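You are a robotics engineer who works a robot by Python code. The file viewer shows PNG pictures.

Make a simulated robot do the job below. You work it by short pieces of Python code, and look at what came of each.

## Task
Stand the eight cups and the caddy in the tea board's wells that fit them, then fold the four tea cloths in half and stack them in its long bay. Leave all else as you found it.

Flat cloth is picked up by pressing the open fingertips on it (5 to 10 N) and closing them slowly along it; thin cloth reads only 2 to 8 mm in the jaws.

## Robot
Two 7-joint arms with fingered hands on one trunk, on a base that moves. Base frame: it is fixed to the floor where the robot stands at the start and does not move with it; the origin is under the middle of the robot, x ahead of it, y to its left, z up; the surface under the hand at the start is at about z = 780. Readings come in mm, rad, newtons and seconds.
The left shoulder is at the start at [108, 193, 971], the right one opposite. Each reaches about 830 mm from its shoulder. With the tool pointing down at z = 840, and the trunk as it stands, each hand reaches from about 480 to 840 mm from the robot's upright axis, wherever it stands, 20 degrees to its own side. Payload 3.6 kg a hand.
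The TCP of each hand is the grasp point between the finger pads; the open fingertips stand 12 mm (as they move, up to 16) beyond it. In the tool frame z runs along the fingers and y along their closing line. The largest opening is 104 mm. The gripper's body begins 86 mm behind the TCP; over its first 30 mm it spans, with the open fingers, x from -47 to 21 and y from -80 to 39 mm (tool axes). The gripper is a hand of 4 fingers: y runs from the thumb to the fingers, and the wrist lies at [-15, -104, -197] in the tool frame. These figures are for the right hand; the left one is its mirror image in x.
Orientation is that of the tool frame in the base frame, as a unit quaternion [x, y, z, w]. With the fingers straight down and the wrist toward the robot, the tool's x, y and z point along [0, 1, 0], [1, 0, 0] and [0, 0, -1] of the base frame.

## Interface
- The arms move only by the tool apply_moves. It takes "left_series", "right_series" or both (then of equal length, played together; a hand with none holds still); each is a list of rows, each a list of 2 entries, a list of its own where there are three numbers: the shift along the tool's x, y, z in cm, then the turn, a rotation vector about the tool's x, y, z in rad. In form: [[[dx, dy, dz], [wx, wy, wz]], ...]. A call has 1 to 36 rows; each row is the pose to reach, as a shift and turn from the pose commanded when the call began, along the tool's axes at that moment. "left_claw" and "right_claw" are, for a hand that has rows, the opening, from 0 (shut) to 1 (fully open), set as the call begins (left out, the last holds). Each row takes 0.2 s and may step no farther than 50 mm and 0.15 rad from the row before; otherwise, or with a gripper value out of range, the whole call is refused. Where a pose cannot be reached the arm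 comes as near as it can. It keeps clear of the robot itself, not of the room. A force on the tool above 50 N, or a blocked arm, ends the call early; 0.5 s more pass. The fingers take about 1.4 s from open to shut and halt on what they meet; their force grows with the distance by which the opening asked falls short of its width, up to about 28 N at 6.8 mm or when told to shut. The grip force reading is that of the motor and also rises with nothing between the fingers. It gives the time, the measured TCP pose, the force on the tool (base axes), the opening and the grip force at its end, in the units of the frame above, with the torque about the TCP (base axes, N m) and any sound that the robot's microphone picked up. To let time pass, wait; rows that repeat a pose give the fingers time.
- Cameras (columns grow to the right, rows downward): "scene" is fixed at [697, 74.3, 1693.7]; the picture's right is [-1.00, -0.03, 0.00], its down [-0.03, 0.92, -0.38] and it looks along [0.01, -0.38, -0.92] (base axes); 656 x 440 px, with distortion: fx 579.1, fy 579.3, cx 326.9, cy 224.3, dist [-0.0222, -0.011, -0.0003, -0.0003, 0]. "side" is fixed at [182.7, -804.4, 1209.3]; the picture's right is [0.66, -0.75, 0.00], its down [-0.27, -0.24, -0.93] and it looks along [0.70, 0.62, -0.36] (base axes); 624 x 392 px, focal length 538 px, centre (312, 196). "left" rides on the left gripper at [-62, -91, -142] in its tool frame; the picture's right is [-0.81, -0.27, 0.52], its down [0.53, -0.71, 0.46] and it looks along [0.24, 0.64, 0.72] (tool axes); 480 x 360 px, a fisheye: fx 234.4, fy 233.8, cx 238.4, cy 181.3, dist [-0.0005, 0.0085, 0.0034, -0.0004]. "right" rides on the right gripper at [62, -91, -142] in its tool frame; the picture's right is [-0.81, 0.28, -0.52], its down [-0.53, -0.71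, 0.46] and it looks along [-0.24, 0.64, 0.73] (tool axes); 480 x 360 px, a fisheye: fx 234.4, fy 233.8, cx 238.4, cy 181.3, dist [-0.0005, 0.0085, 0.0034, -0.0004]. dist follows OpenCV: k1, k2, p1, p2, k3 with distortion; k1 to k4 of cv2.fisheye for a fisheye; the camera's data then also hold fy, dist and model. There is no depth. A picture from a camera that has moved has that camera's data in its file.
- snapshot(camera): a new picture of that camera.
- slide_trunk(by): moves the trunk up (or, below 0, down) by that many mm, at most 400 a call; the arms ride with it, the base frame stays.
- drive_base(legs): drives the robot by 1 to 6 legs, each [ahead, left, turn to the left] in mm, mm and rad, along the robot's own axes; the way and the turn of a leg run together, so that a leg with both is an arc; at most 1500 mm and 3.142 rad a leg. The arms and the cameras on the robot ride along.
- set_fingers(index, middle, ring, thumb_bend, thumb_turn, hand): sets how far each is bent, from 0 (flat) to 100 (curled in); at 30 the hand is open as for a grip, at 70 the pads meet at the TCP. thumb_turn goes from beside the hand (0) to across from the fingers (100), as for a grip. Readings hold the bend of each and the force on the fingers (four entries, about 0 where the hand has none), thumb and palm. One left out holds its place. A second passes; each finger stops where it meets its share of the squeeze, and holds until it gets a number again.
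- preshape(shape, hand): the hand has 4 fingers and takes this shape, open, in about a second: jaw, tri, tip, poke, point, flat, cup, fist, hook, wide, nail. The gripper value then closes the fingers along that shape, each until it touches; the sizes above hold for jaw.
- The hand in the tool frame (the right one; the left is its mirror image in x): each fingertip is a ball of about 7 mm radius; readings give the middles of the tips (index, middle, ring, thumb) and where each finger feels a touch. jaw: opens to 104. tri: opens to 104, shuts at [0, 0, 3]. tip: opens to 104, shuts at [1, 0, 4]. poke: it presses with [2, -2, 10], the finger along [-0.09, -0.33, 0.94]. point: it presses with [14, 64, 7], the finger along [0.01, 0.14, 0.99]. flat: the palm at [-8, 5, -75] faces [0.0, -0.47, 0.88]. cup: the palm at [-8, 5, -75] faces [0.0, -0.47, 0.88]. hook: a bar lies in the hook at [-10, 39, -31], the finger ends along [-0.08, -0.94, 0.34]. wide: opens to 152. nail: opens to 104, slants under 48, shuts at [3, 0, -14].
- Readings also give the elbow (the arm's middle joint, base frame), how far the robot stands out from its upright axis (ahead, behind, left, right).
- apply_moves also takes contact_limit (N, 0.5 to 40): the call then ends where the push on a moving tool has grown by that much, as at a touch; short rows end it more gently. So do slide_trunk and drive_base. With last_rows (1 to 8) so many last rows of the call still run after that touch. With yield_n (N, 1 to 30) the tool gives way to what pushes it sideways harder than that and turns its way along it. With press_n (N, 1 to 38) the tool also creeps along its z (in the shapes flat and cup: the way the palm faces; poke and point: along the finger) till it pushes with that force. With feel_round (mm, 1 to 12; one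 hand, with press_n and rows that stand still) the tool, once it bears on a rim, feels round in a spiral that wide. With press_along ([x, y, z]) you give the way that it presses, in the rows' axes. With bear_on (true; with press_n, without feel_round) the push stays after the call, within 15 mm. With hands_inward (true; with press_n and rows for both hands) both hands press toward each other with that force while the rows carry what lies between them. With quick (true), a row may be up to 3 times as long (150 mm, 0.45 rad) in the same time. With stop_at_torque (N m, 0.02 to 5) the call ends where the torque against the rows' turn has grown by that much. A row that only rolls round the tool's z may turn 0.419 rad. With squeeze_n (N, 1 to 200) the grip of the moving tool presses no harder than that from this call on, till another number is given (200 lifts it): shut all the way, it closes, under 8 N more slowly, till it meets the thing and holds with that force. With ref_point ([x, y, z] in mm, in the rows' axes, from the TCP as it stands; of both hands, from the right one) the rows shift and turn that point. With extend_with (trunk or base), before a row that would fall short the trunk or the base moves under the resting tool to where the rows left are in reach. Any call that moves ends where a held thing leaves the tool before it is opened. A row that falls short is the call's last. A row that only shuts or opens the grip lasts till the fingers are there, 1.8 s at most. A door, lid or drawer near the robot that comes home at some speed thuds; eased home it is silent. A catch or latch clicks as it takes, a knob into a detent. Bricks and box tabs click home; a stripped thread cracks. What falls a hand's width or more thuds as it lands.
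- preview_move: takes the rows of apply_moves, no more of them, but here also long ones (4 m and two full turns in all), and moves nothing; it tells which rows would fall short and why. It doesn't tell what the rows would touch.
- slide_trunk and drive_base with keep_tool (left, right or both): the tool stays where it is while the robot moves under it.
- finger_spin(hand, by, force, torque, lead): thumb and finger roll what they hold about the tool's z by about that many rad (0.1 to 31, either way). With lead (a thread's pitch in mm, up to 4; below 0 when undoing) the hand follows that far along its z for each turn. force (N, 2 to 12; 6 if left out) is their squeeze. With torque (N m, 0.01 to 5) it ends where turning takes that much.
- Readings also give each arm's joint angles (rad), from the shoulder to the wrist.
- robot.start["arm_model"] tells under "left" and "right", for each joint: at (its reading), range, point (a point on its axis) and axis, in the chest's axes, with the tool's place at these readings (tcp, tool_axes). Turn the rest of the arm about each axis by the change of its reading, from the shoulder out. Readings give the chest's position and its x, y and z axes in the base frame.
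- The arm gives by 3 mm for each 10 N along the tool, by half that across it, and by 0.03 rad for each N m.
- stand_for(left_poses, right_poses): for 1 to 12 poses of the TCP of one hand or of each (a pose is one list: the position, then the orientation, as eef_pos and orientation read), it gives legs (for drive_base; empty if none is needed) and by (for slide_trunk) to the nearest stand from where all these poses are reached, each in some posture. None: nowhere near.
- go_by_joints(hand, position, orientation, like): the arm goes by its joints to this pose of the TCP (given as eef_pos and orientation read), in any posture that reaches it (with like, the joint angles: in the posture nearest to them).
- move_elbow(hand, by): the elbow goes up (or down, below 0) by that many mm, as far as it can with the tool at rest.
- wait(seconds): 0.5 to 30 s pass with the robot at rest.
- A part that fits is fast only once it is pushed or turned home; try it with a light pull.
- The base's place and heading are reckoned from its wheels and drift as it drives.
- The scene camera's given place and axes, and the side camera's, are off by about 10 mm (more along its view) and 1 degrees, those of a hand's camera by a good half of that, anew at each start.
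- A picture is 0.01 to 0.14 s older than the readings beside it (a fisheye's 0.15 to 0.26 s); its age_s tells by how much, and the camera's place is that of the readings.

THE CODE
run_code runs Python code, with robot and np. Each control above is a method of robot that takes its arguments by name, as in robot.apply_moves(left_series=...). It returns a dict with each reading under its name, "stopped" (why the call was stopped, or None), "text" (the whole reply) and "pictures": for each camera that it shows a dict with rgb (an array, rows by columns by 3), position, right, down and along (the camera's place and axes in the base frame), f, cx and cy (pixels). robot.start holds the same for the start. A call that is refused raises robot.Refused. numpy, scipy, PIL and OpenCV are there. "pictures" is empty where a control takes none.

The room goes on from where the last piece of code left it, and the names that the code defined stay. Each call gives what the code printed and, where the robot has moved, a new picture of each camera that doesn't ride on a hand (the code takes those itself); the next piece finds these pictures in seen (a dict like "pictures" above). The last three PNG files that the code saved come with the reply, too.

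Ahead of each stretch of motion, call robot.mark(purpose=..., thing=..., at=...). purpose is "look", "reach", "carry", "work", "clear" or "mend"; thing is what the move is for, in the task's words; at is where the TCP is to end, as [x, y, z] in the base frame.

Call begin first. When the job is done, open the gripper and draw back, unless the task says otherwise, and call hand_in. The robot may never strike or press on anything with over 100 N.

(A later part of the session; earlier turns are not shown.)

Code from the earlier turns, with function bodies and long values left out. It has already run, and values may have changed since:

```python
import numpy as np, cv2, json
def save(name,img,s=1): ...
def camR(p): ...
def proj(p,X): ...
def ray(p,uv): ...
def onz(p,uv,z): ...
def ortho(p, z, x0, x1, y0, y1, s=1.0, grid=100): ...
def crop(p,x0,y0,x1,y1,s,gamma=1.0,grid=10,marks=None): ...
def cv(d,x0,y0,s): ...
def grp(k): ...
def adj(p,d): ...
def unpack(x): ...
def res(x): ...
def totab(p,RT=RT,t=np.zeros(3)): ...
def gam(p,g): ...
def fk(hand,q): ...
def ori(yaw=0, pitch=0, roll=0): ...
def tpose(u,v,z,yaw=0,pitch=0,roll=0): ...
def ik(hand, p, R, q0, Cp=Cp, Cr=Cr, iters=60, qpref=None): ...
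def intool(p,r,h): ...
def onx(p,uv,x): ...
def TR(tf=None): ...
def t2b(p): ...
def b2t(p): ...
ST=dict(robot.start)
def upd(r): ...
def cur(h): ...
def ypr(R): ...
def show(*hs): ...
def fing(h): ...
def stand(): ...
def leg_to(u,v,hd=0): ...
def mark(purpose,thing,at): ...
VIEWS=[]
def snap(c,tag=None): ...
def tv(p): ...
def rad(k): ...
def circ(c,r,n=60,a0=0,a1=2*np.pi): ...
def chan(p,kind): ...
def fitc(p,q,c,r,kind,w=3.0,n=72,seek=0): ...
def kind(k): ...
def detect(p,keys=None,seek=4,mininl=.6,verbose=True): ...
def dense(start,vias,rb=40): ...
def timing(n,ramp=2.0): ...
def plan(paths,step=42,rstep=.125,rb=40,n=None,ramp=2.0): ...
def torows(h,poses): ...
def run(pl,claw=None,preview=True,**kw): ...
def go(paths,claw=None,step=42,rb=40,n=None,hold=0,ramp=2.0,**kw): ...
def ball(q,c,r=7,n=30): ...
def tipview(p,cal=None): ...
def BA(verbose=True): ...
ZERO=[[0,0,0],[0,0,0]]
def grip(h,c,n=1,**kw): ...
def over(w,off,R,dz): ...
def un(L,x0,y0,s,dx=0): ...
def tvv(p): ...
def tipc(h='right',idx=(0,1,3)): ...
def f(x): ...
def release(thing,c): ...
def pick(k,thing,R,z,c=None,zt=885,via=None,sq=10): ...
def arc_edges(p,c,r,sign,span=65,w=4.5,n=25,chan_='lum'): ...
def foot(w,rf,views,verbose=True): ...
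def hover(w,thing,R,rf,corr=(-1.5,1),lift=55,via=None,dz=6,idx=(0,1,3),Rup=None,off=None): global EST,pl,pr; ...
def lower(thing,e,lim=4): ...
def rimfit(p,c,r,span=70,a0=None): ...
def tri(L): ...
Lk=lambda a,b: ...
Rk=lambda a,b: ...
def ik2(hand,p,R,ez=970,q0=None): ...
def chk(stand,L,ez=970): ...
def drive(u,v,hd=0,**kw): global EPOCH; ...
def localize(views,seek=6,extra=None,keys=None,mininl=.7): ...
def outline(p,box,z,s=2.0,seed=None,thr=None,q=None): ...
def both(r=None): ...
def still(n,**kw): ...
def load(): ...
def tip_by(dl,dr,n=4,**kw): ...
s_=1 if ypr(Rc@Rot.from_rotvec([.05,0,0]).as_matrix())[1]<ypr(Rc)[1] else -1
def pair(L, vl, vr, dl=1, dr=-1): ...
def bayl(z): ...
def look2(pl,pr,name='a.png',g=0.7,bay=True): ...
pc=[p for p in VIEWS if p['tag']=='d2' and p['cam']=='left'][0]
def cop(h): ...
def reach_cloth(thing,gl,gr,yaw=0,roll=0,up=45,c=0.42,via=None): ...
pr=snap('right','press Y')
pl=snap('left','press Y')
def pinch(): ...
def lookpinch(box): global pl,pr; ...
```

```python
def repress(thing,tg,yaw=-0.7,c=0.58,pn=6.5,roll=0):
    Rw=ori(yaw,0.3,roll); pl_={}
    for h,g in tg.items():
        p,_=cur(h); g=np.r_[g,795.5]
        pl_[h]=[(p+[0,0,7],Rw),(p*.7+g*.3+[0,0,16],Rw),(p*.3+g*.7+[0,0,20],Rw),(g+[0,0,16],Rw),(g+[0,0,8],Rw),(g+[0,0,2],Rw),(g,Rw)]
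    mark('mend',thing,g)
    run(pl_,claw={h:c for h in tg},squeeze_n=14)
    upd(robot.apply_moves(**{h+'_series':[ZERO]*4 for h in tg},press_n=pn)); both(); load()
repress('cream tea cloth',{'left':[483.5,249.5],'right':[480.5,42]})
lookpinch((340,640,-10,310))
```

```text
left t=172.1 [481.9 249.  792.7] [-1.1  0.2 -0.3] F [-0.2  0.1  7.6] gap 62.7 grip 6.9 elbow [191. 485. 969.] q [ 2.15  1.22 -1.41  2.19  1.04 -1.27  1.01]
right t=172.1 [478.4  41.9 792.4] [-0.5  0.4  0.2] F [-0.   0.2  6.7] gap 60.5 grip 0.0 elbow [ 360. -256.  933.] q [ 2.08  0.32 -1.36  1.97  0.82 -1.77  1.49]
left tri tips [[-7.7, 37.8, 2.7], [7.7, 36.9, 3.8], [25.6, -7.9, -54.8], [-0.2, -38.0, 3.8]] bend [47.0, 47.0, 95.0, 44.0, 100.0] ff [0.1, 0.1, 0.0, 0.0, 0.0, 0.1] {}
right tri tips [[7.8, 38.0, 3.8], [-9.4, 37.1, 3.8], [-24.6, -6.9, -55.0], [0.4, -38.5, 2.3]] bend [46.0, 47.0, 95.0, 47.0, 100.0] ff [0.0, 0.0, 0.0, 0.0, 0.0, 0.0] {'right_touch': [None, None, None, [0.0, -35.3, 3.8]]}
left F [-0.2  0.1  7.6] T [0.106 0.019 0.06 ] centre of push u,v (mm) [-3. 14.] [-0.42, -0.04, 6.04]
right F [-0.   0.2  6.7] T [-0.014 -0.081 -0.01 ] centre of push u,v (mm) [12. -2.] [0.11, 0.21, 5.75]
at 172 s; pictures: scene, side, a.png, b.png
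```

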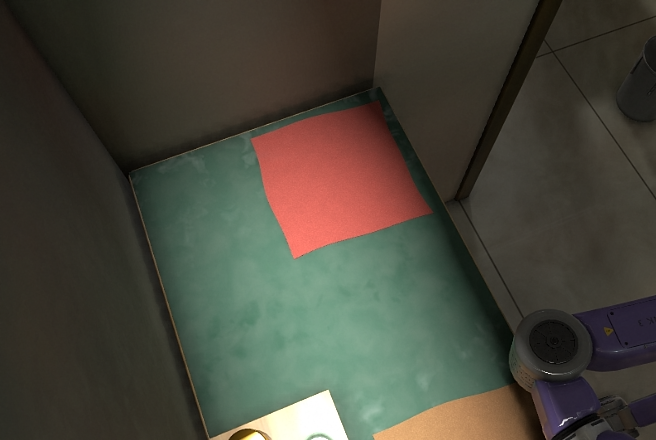

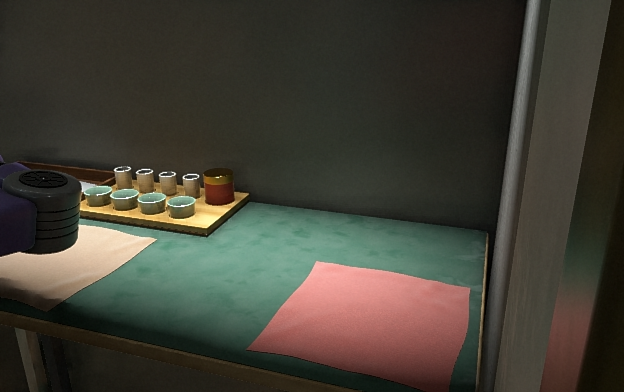

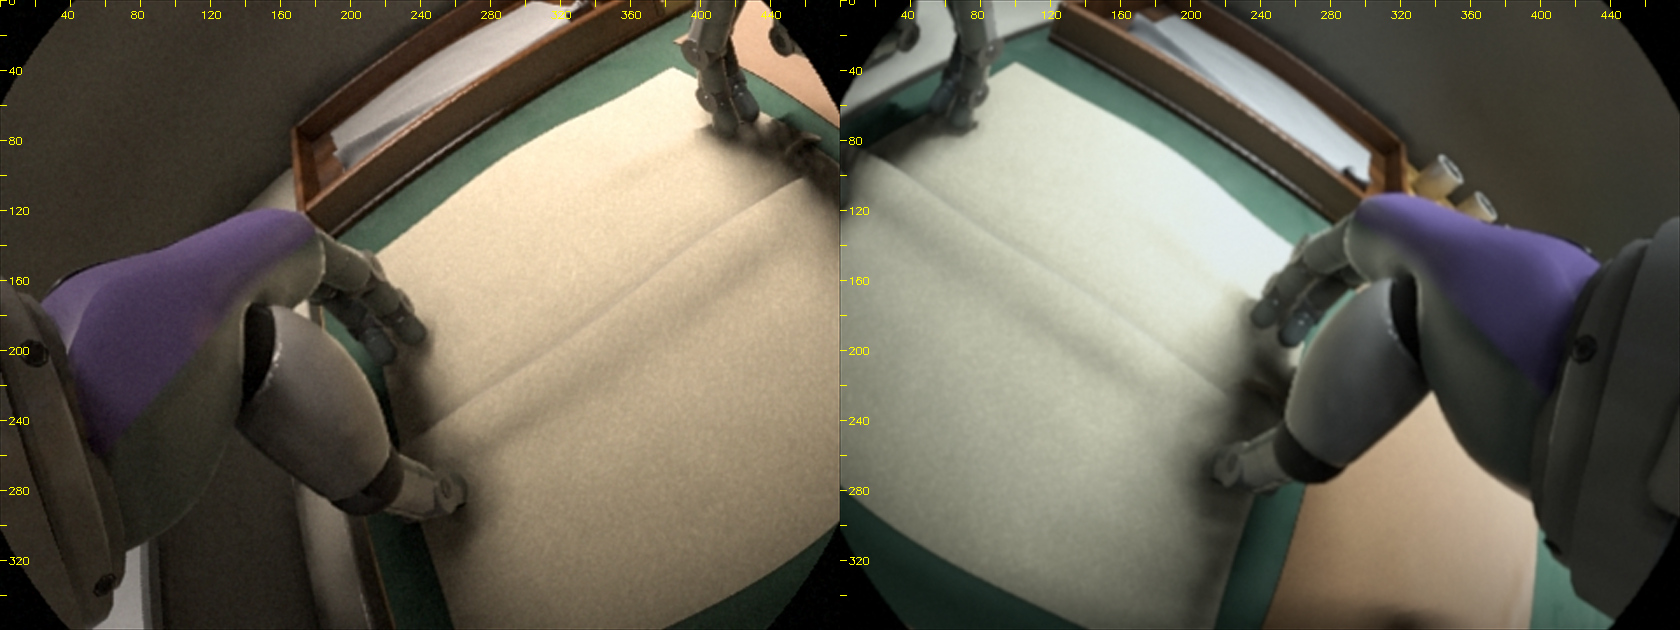

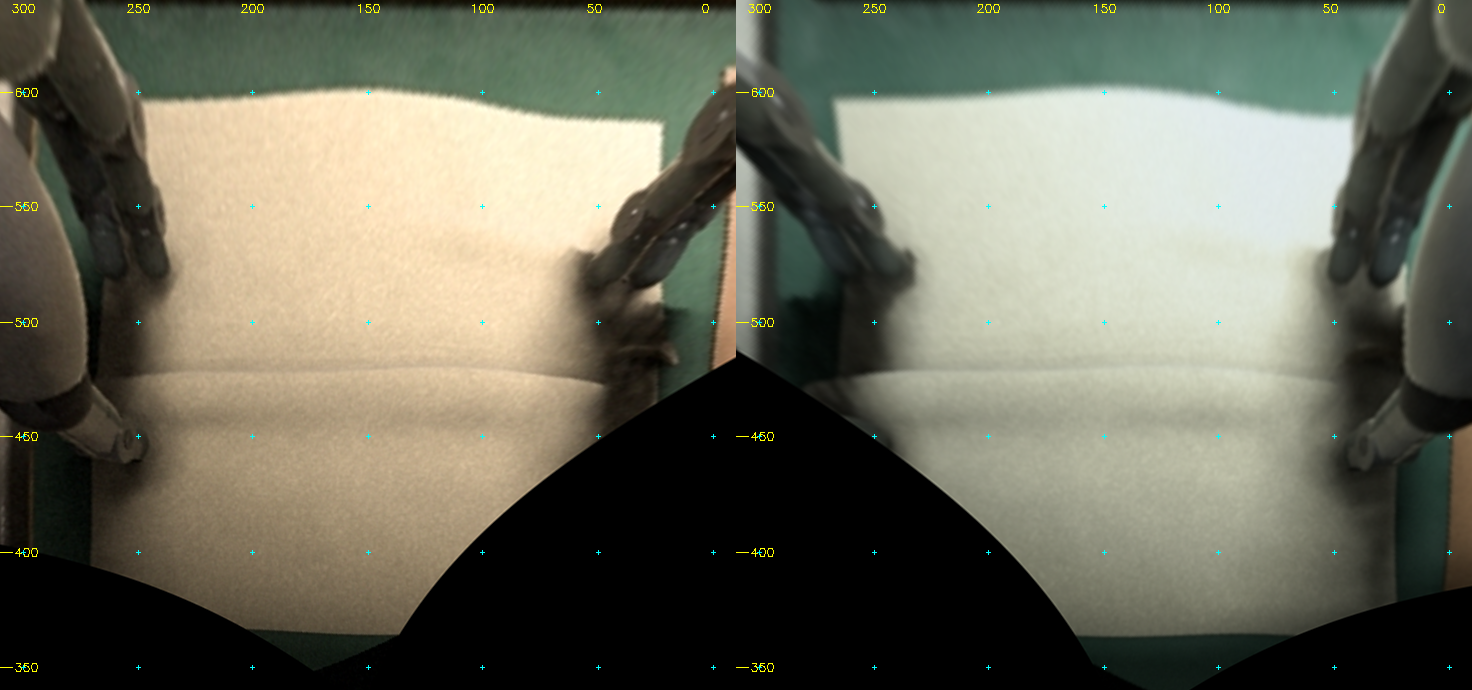

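```python
def pinch(n=12,pn=6,sq=7.9,tgt=-8):
    d={h:float(np.clip((tgt-cop(h))*0.025,-0.6,0.6)) for h in('left','right')}
    tip_by(s_*d['left'],s_*d['right'],n=n,press_n=pn,claw={'left':0,'right':0},squeeze_n=sq); both(); load()
pinch(); lookpinch((340,640,-10,310))
```

```text
left t=175.0 [483.7 249.1 792.6] [-1.1  0.5 -0.2] F [ 3.7 -0.8  7.3] gap 15.4 grip 8.9 elbow [191. 485. 968.] q [ 2.14  1.22 -1.41  2.19  1.03 -1.27  1.01]
right t=175.0 [480.2  41.7 792.8] [-0.5  0.9 -0.1] F [4.4 1.1 7.1] gap 22.6 grip 0.1 elbow [ 359. -257.  933.] q [ 2.08  0.32 -1.36  1.98  0.81 -1.77  1.5 ]
left tri tips [[-7.3, 16.1, 4.4], [8.4, 9.1, 2.5], [25.7, -3.4, -66.2], [-1.6, -7.3, -0.1]] bend [63.0, 70.0, 100.0, 65.0, 100.0] ff [0.1, 0.1, 0.0, 0.0, 0.0, 0.0] {}
right tri tips [[8.6, 5.3, 3.9], [-8.7, 19.8, 3.5], [-24.6, -6.9, -55.0], [0.4, -27.1, 2.5]] bend [70.0, 60.0, 95.0, 55.0, 100.0] ff [0.1, 0.0, 0.0, 0.0, 0.0, 0.0] {'right_touch': [None, None, None, [0.0, -35.3, 3.8]]}
left F [ 3.7 -0.8  7.3] T [-0.01  -0.148  0.06 ] centre of push u,v (mm) [20. -1.] [3.34, 1.22, 5.86]
right F [4.4 1.1 7.1] T [-0.021 -0.024  0.02 ] centre of push u,v (mm) [ 3. -3.] [-0.36, -0.18, 5.84]
at 176 s; pictures: scene, side, a.png, b.png
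```

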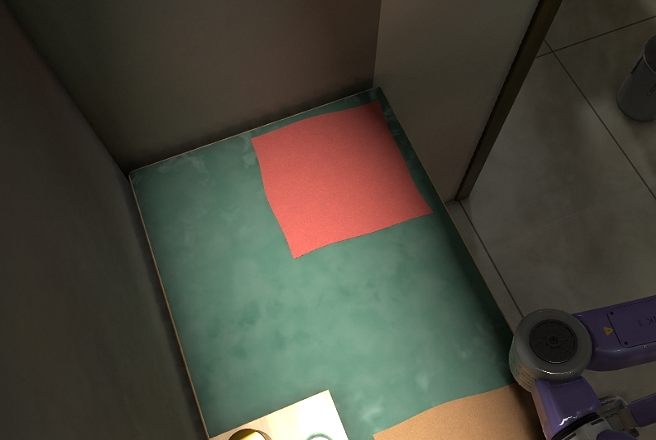

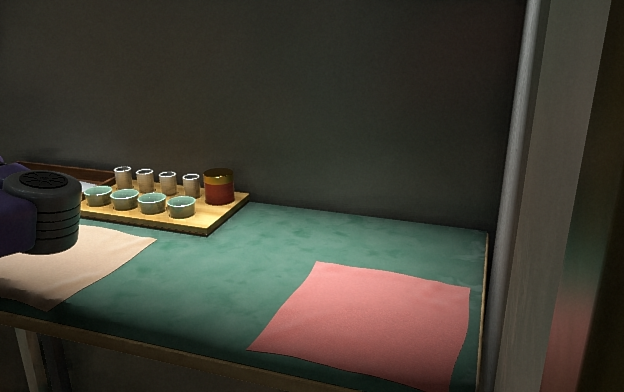

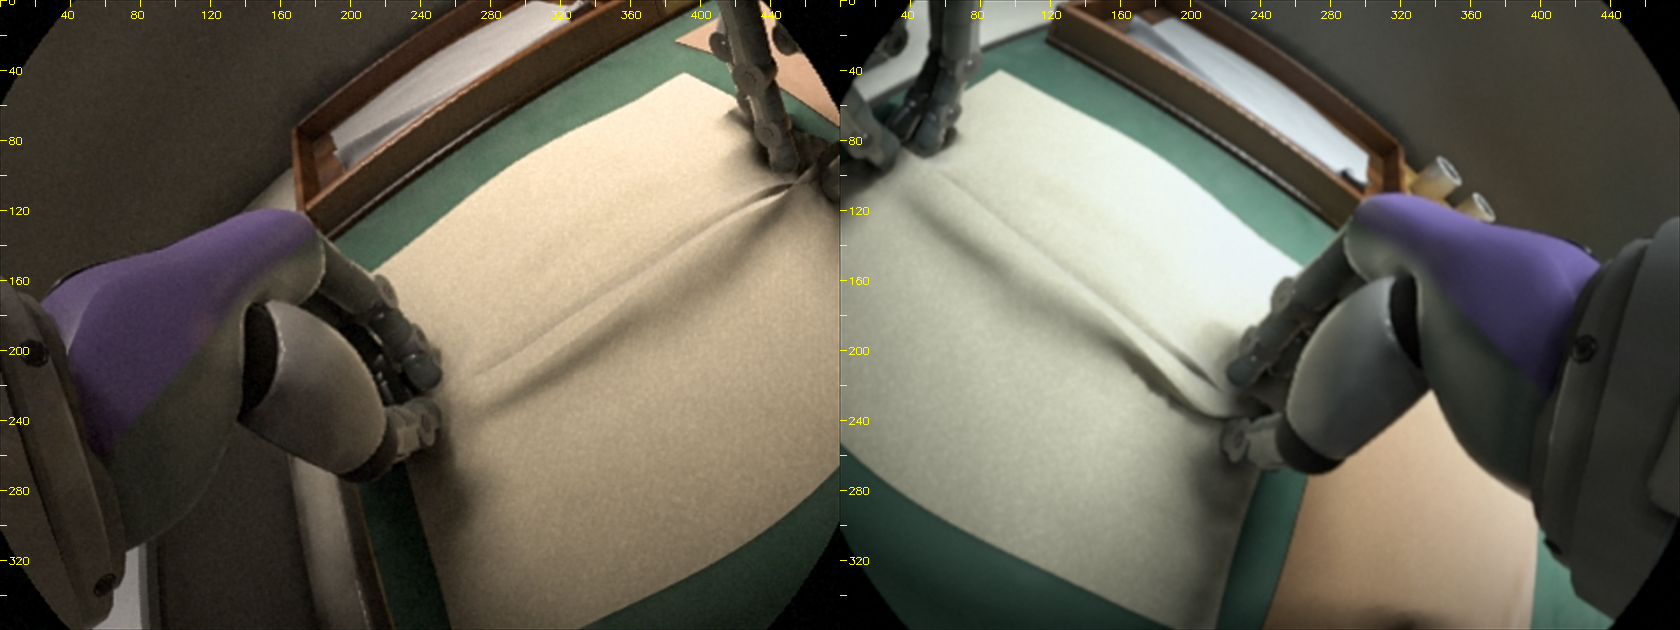

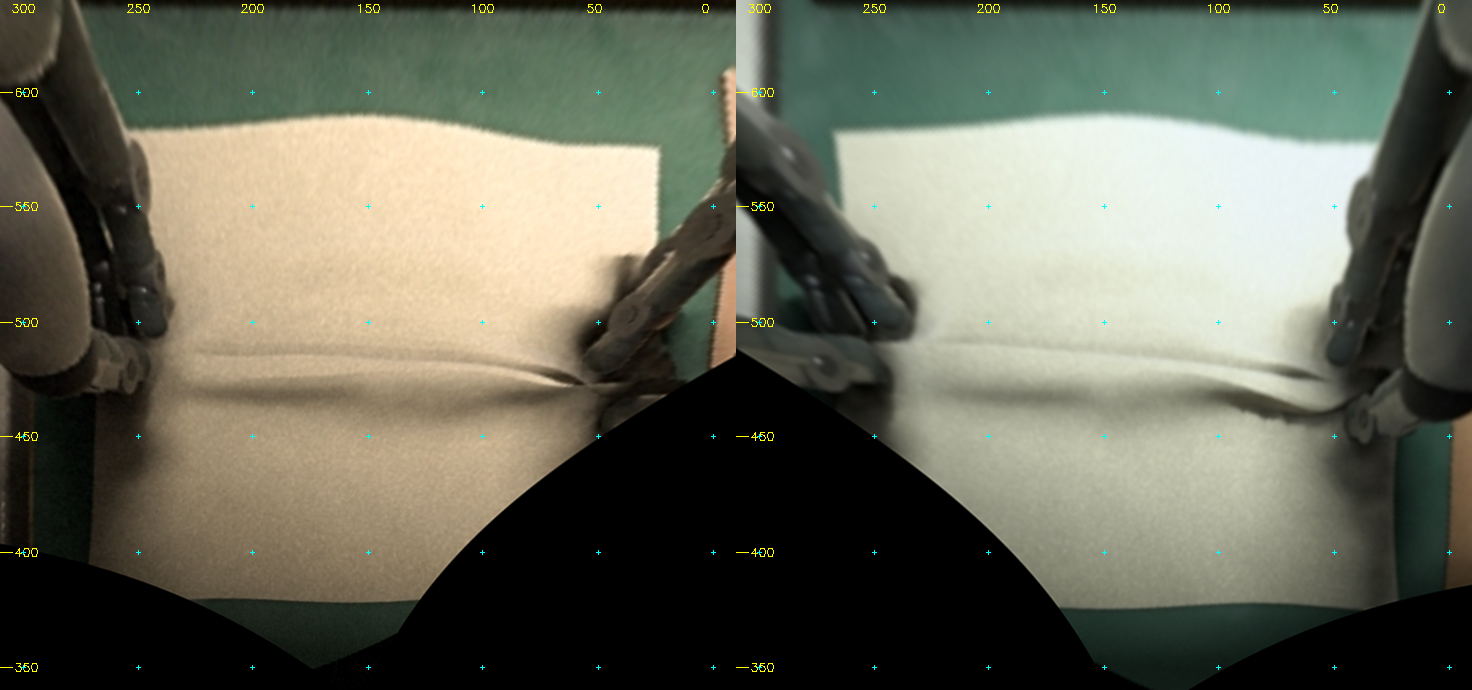

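```python
pr=snap('right','pinch'); pl=snap('left','pinch')
def zoom4(g=0.6):
    save('a.png',np.hstack([crop(pl,200,180,300,280,7.5,g,10),crop(pr,0,50,80,130,7.5*1.25,g,10)]))
    save('b.png',np.hstack([crop(pr,180,170,280,270,7.5,g,10),crop(pl,400,50,480,130,7.5*1.25,g,10)]))
zoom4()
```

```text
at 176 s; pictures: a.png, b.png
```

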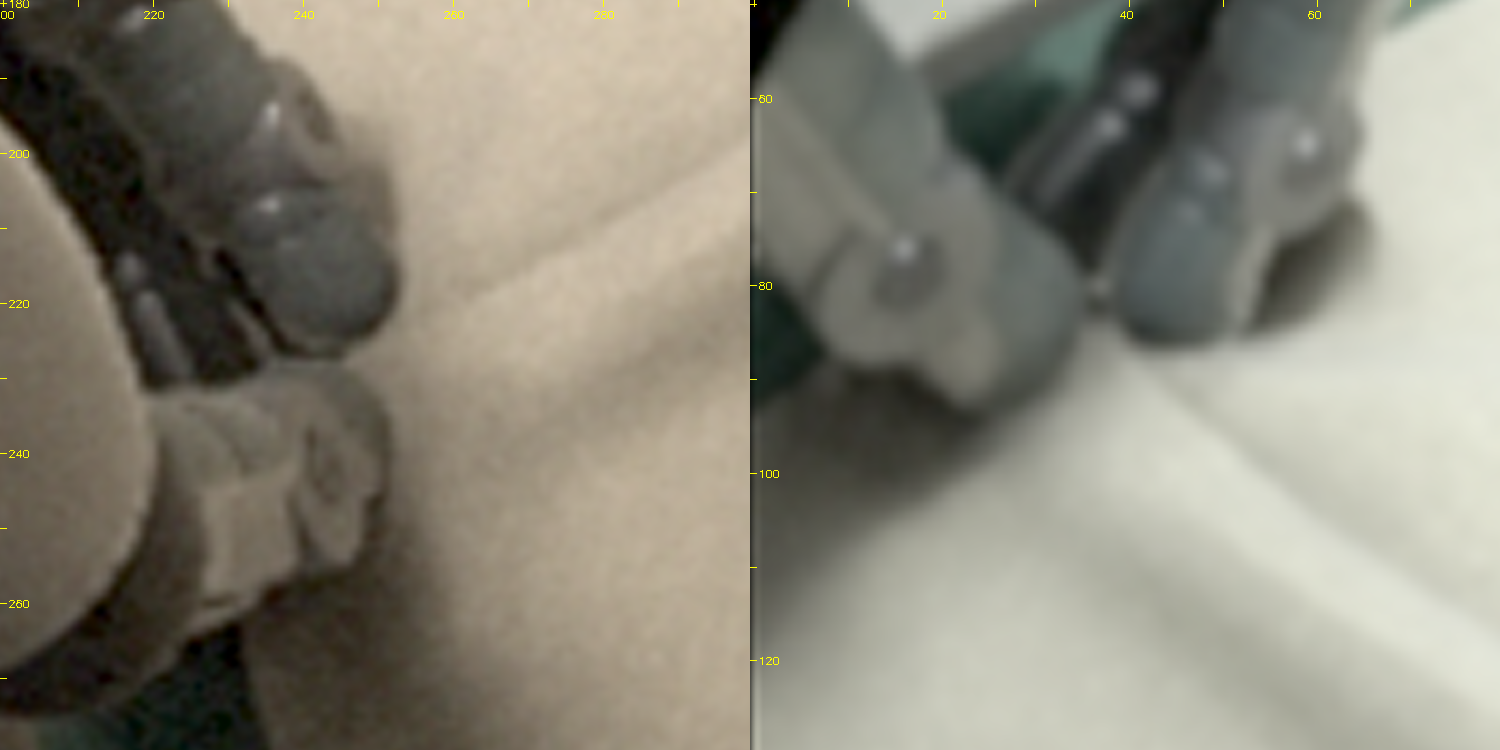

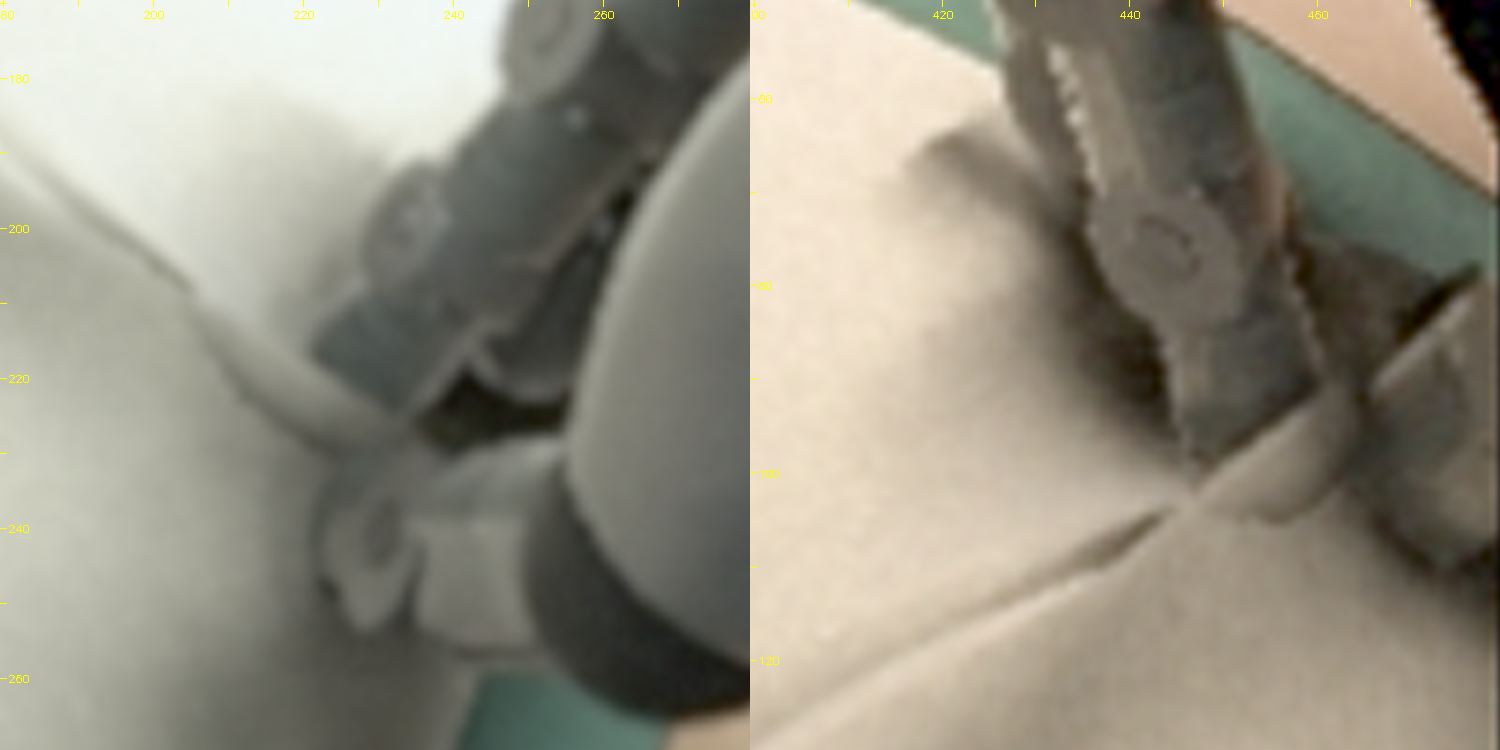

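```python
mark('work','cream tea cloth',cur('right')[0]+[0,0,35])
still(3,press_n=5,left_claw=0,right_claw=0,squeeze_n=12); both()
pL,RL=cur('left'); pR,RR=cur('right')
go({'left':[([pL[0]-1.5,pL[1],826],ori(-1,1))],'right':[([pR[0]-1.5,pR[1],826],ori(-1,1))]},step=9,ramp=4,squeeze_n=8); both()
lookpinch((340,640,-10,310))
```

```text
left t=177.2 [482.1 250.3 791.1] [-1.1  0.2 -0.3] F [0.9 2.2 4.5] gap 5.8 grip 12.2 elbow [190. 485. 968.] q [ 2.14  1.23 -1.41  2.19  1.03 -1.27  1.01]
right t=177.2 [477.2  41.9 792. ] [-0.3  0.5 -0.1] F [-2.5 -0.1  6. ] gap 6.4 grip 12.1 elbow [ 359. -257.  932.] q [ 2.08  0.32 -1.36  1.98  0.81 -1.77  1.5 ]
left tri tips [[-8.1, 6.1, 1.6], [10.5, 2.8, 0.9], [25.7, -3.4, -66.2], [-2.0, -1.0, -0.2]] bend [71.0, 72.0, 100.0, 74.0, 100.0] ff [0.1, 0.0, 0.1, 0.0, 0.0, 0.1] {}
right tri tips [[8.3, -3.1, 2.0], [-8.9, 5.4, 0.9], [-24.8, -5.2, -65.8], [0.2, -14.1, 2.1]] bend [72.0, 71.0, 100.0, 63.0, 100.0] ff [0.0, 0.0, 0.0, 0.1, 0.1, 0.0] {'right_touch': [None, None, None, [0.0, -35.3, 3.8]]}
STOPPED: stopped in row 4 (left hand): the held thing left the tool; the commanded pose is now the measured one
left t=178.5 [480.9 249.1 799.3] [-1.1 -0.  -0.3] F [0.1 0.4 0.2] gap 0.0 grip 0.1 elbow [191. 485. 970.] q [ 2.15  1.22 -1.39  2.2   1.06 -1.3   1.  ]
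right t=178.5 [478.   40.9 799. ] [-0.7  0.5  0.2] F [ 0.3 -0.1  0.1] gap 2.9 grip 7.6 elbow [ 360. -255.  935.] q [ 2.09  0.32 -1.35  1.98  0.82 -1.79  1.49]
left tri tips [[-8.8, 3.9, 4.9], [7.8, 3.1, 3.7], [24.8, -8.4, -55.4], [-0.7, -6.2, 2.5]] bend [69.0, 71.0, 96.0, 70.0, 100.0] ff [0.0, 0.1, 0.1, 0.0, 0.1, 0.0] {}
right tri tips [[8.3, -1.0, 2.9], [-9.0, 5.0, 1.8], [-24.8, -5.2, -65.8], [-1.2, -13.6, 1.4]] bend [71.0, 71.0, 100.0, 64.0, 100.0] ff [0.1, 0.0, 0.1, 0.1, 0.0, 0.0] {'right_touch': [None, None, None, [0.0, -35.3, 3.8]]}
at 179 s; pictures: scene, side, a.png, b.png
```

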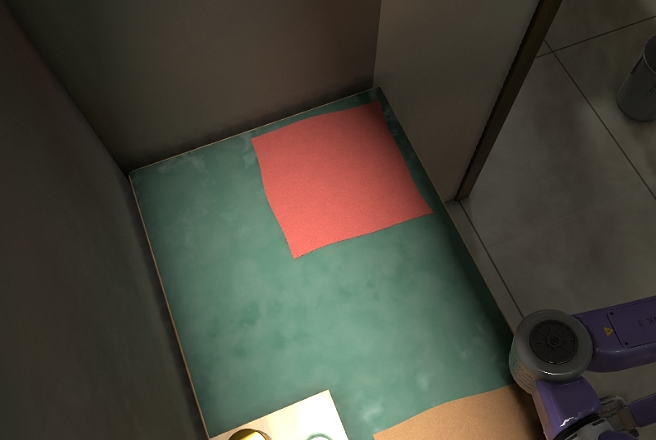

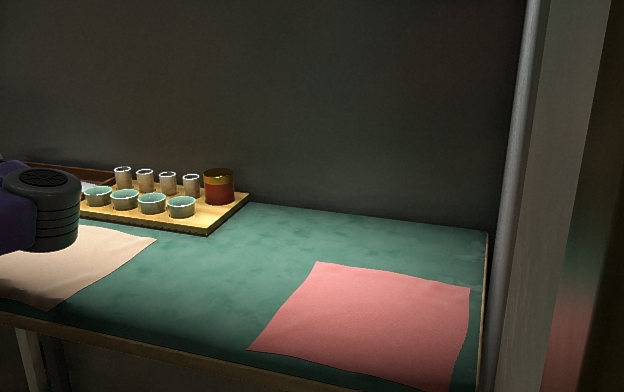

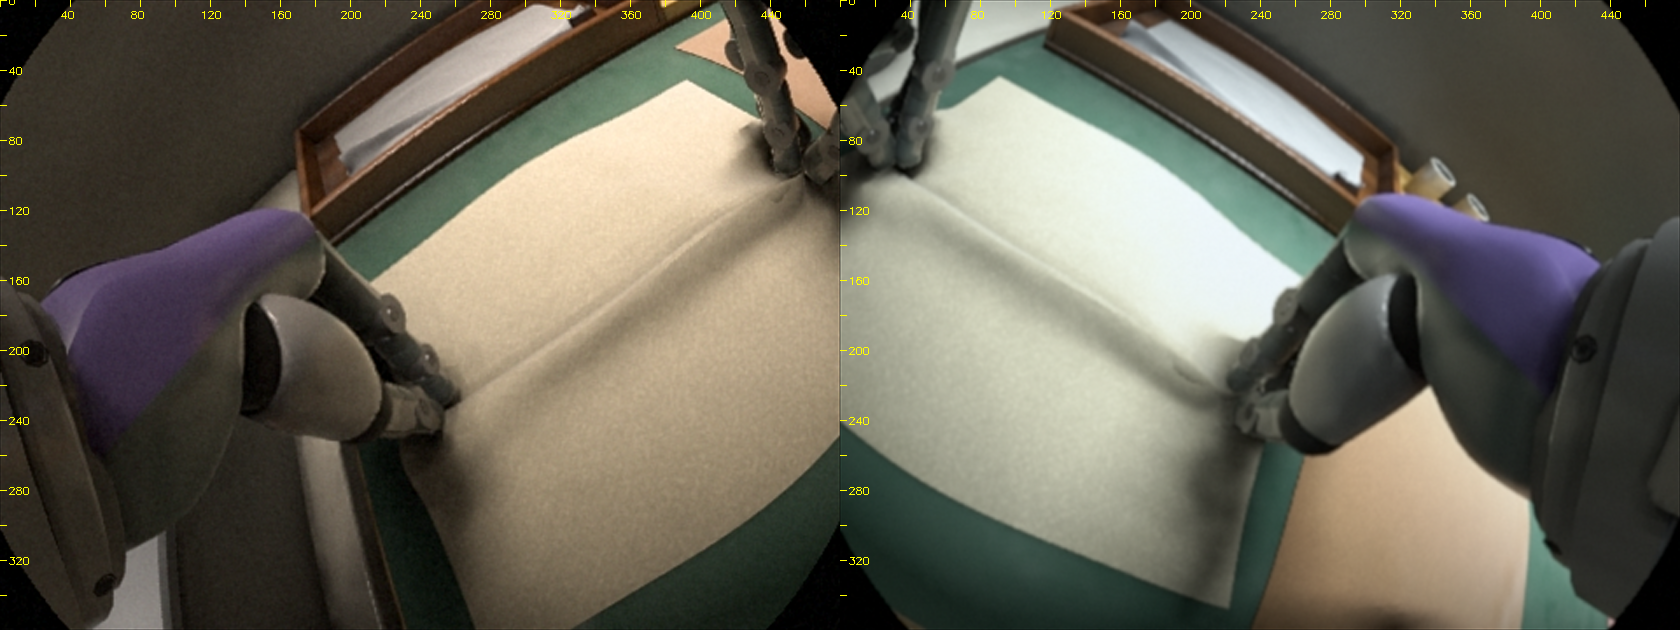

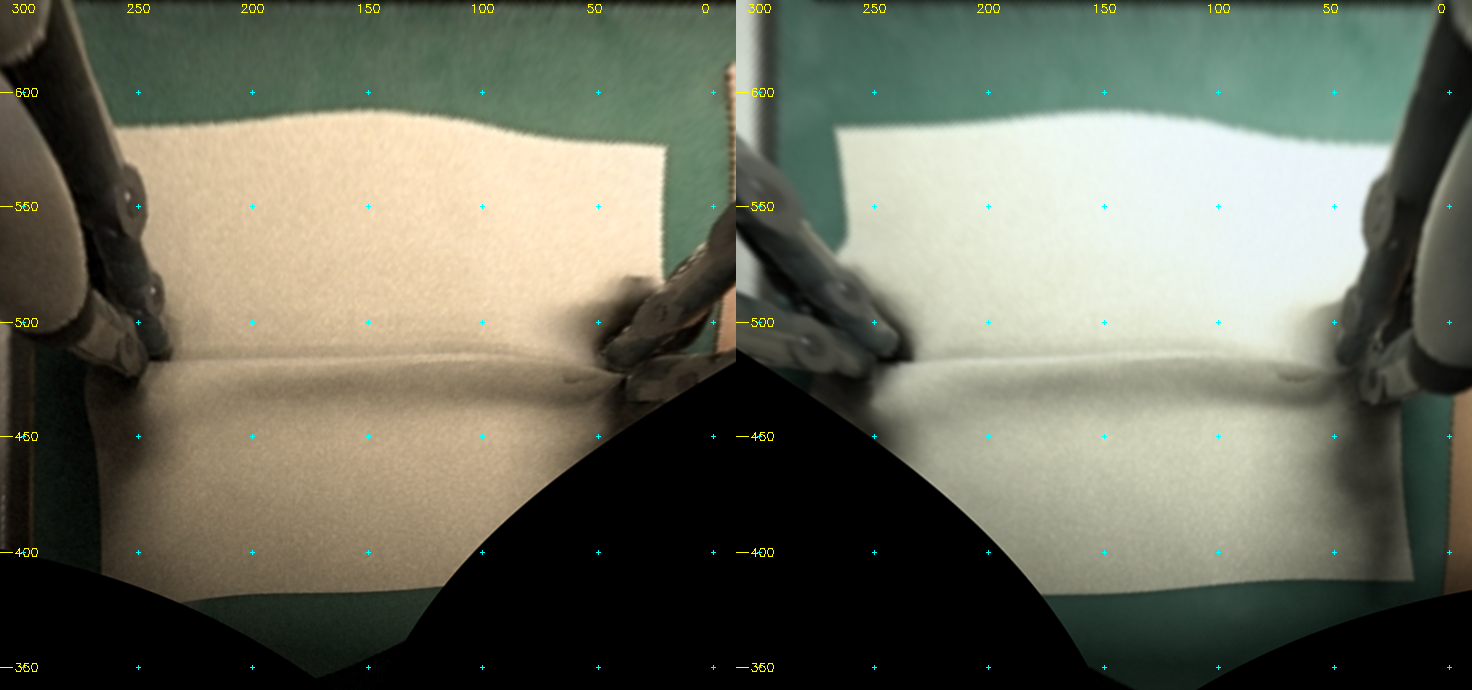

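```python
Rw=ori(-0.7,0.3); p,_=cur('left'); pR,RR=cur('right'); g=np.array([481,247,795.5])
mark('mend','cream tea cloth',g)
Ls=[(p+[0,0,6],Rw),(p*.7+g*.3+[0,0,14],Rw),(p*.3+g*.7+[0,0,20],Rw),(g+[0,0,19],Rw),(g+[0,0,11],Rw),(g+[0,0,3],Rw),(g,Rw)]
Rs=[(pR+[0,0,d],RR) for d in (2,6,11,15,18,19,19)]
run({'left':Ls,'right':Rs},claw={'left':0.58},squeeze_n=7)
upd(robot.apply_moves(left_series=[ZERO]*4,press_n=6)); both(); load()
lookpinch((340,640,-10,310))
```

```text
left t=183.2 [481.6 246.8 792.7] [-0.5  0.4 -0.1] F [0.1 0.5 7.4] gap 61.1 grip 0.0 elbow [192. 484. 965.] q [ 2.13  1.22 -1.38  2.2   1.03 -1.29  1.03]
right t=183.2 [477.5  40.8 818.4] [-0.7  0.5  0.2] F [0.1 0.2 0.1] gap 2.4 grip 7.4 elbow [ 362. -255.  953.] q [ 2.15  0.32 -1.34  1.97  0.88 -1.8   1.5 ]
left tri tips [[-8.9, 37.1, 3.8], [9.1, 36.5, 4.0], [23.9, -7.2, -55.2], [0.6, -38.3, 3.0]] bend [47.0, 47.0, 95.0, 45.0, 100.0] ff [0.0, 0.0, 0.0, 0.0, 0.0, 0.0] {}
right tri tips [[7.0, -2.7, 2.1], [-9.0, 5.0, 1.8], [-24.8, -5.2, -65.8], [-0.7, -14.7, 2.2]] bend [71.0, 71.0, 100.0, 64.0, 100.0] ff [0.1, 0.1, 0.0, 0.0, 0.0, 0.0] {'right_touch': [None, None, None, [0.0, -35.3, 3.8]]}
left F [0.1 0.5 7.4] T [0.014 0.157 0.   ] centre of push u,v (mm) [-21.   2.] [0.02, 0.13, 4.54]
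right F [0.1 0.2 0.1] T [-0.001  0.022 -0.01 ] centre of push u,v (mm) [-45.  -2.] [0.06, 0.18, -0.08]
at 183 s; pictures: scene, side, a.png, b.png
```

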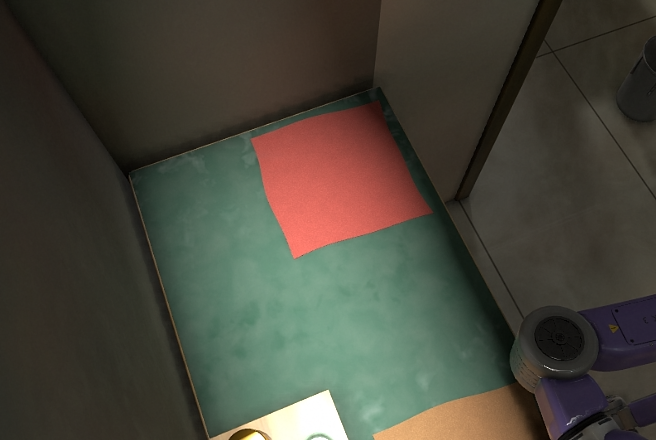

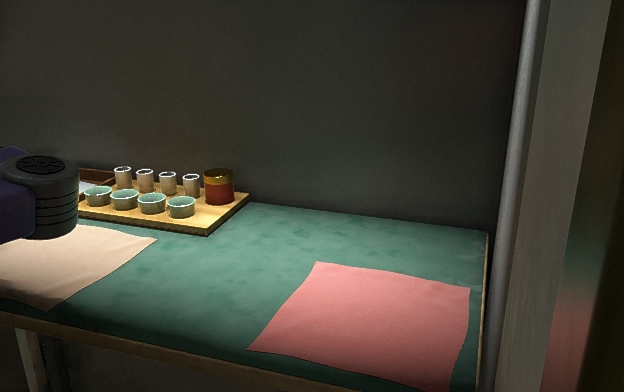

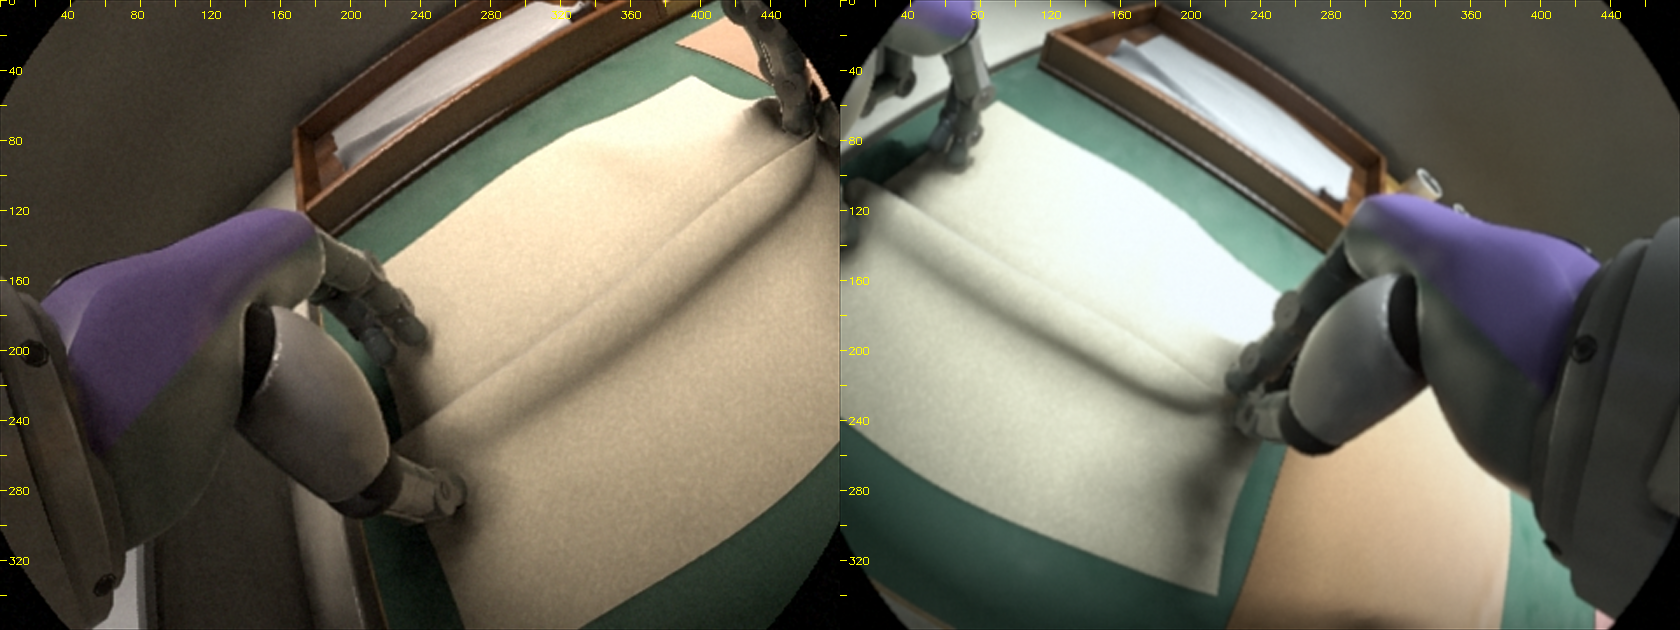

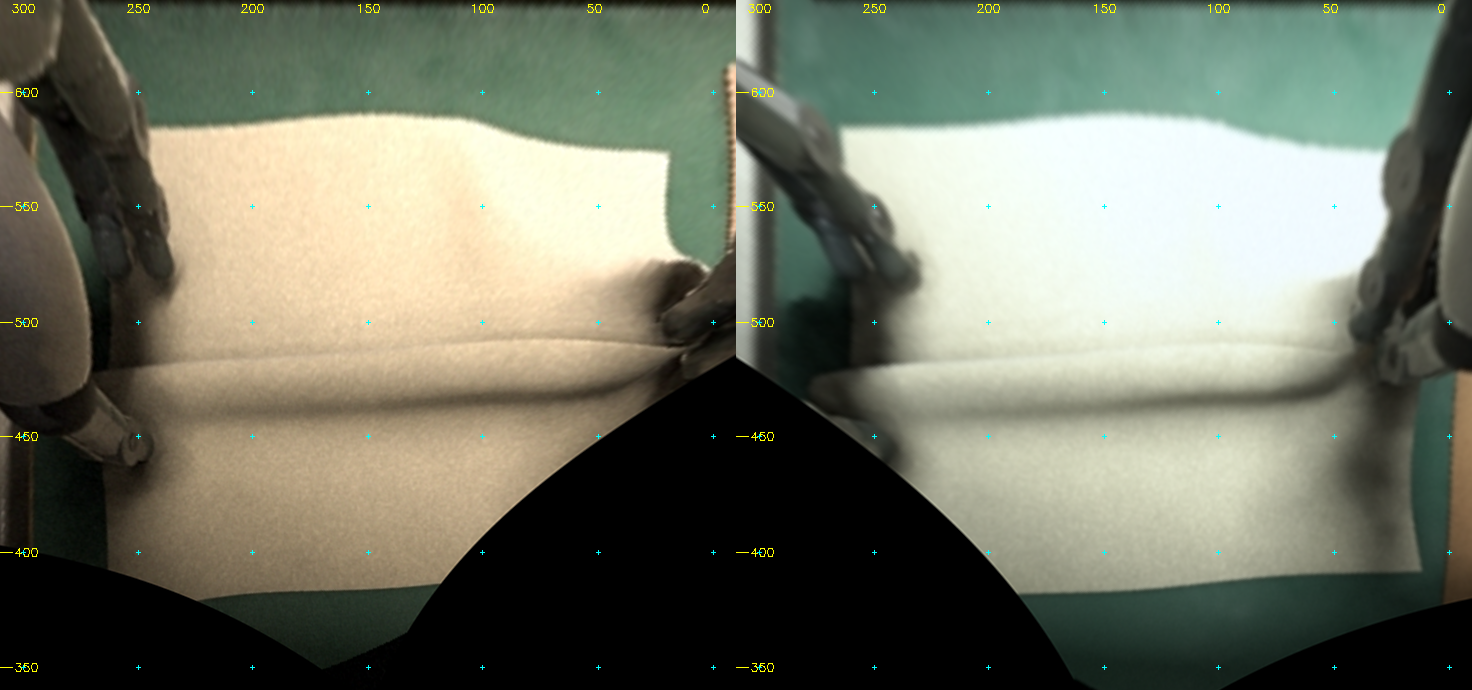

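```python
upd(robot.apply_moves(left_series=[ZERO]*13,left_claw=0,press_n=5,squeeze_n=7.9)); both(); load()
lookpinch((340,640,-10,310)); save('c.png',np.hstack([crop(pl,200,180,300,280,7.5,0.6,10),crop(pr,0,60,80,140,7.5*1.25,0.6,10)]))
```

```text
left t=186.3 [479.8 246.9 791.7] [-0.6  0.3 -0.1] F [-4.3  0.   7.3] gap 20.2 grip 7.7 elbow [191. 485. 965.] q [ 2.12  1.22 -1.38  2.21  1.03 -1.29  1.03]
right t=186.3 [477.5  40.9 818.5] [-0.7  0.7  0.2] F [ 0.1  0.2 -0.1] gap 2.4 grip 7.5 elbow [ 362. -255.  953.] q [ 2.15  0.32 -1.34  1.97  0.88 -1.8   1.5 ]
left tri tips [[-7.5, -2.9, 2.1], [9.2, 22.3, 2.9], [25.6, -7.5, -60.7], [-0.5, -20.3, 2.4]] bend [72.0, 59.0, 98.0, 59.0, 100.0] ff [0.0, 0.0, 0.1, 0.1, 0.7, 0.0] {'left_touch': [None, None, None, [-4.2, -21.9, 10.2]]}
right tri tips [[7.0, -2.7, 2.1], [-9.0, 5.0, 1.8], [-24.8, -5.2, -65.8], [-0.7, -14.7, 2.2]] bend [71.0, 71.0, 100.0, 64.0, 100.0] ff [0.1, 0.0, 0.0, 0.0, 0.1, 0.1] {'right_touch': [None, None, None, [0.0, -35.3, 3.8]]}
left F [-4.3  0.   7.3] T [0.025 0.207 0.01 ] centre of push u,v (mm) [-28.   3.] [-0.84, -0.43, 5.26]
right F [ 0.1  0.2 -0.1] T [-0.005  0.013 -0.01 ] centre of push u,v (mm) [-26. -10.] [0.09, 0.11, -0.1]
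at 186 s; pictures: scene, side, a.png, b.png, c.png
```

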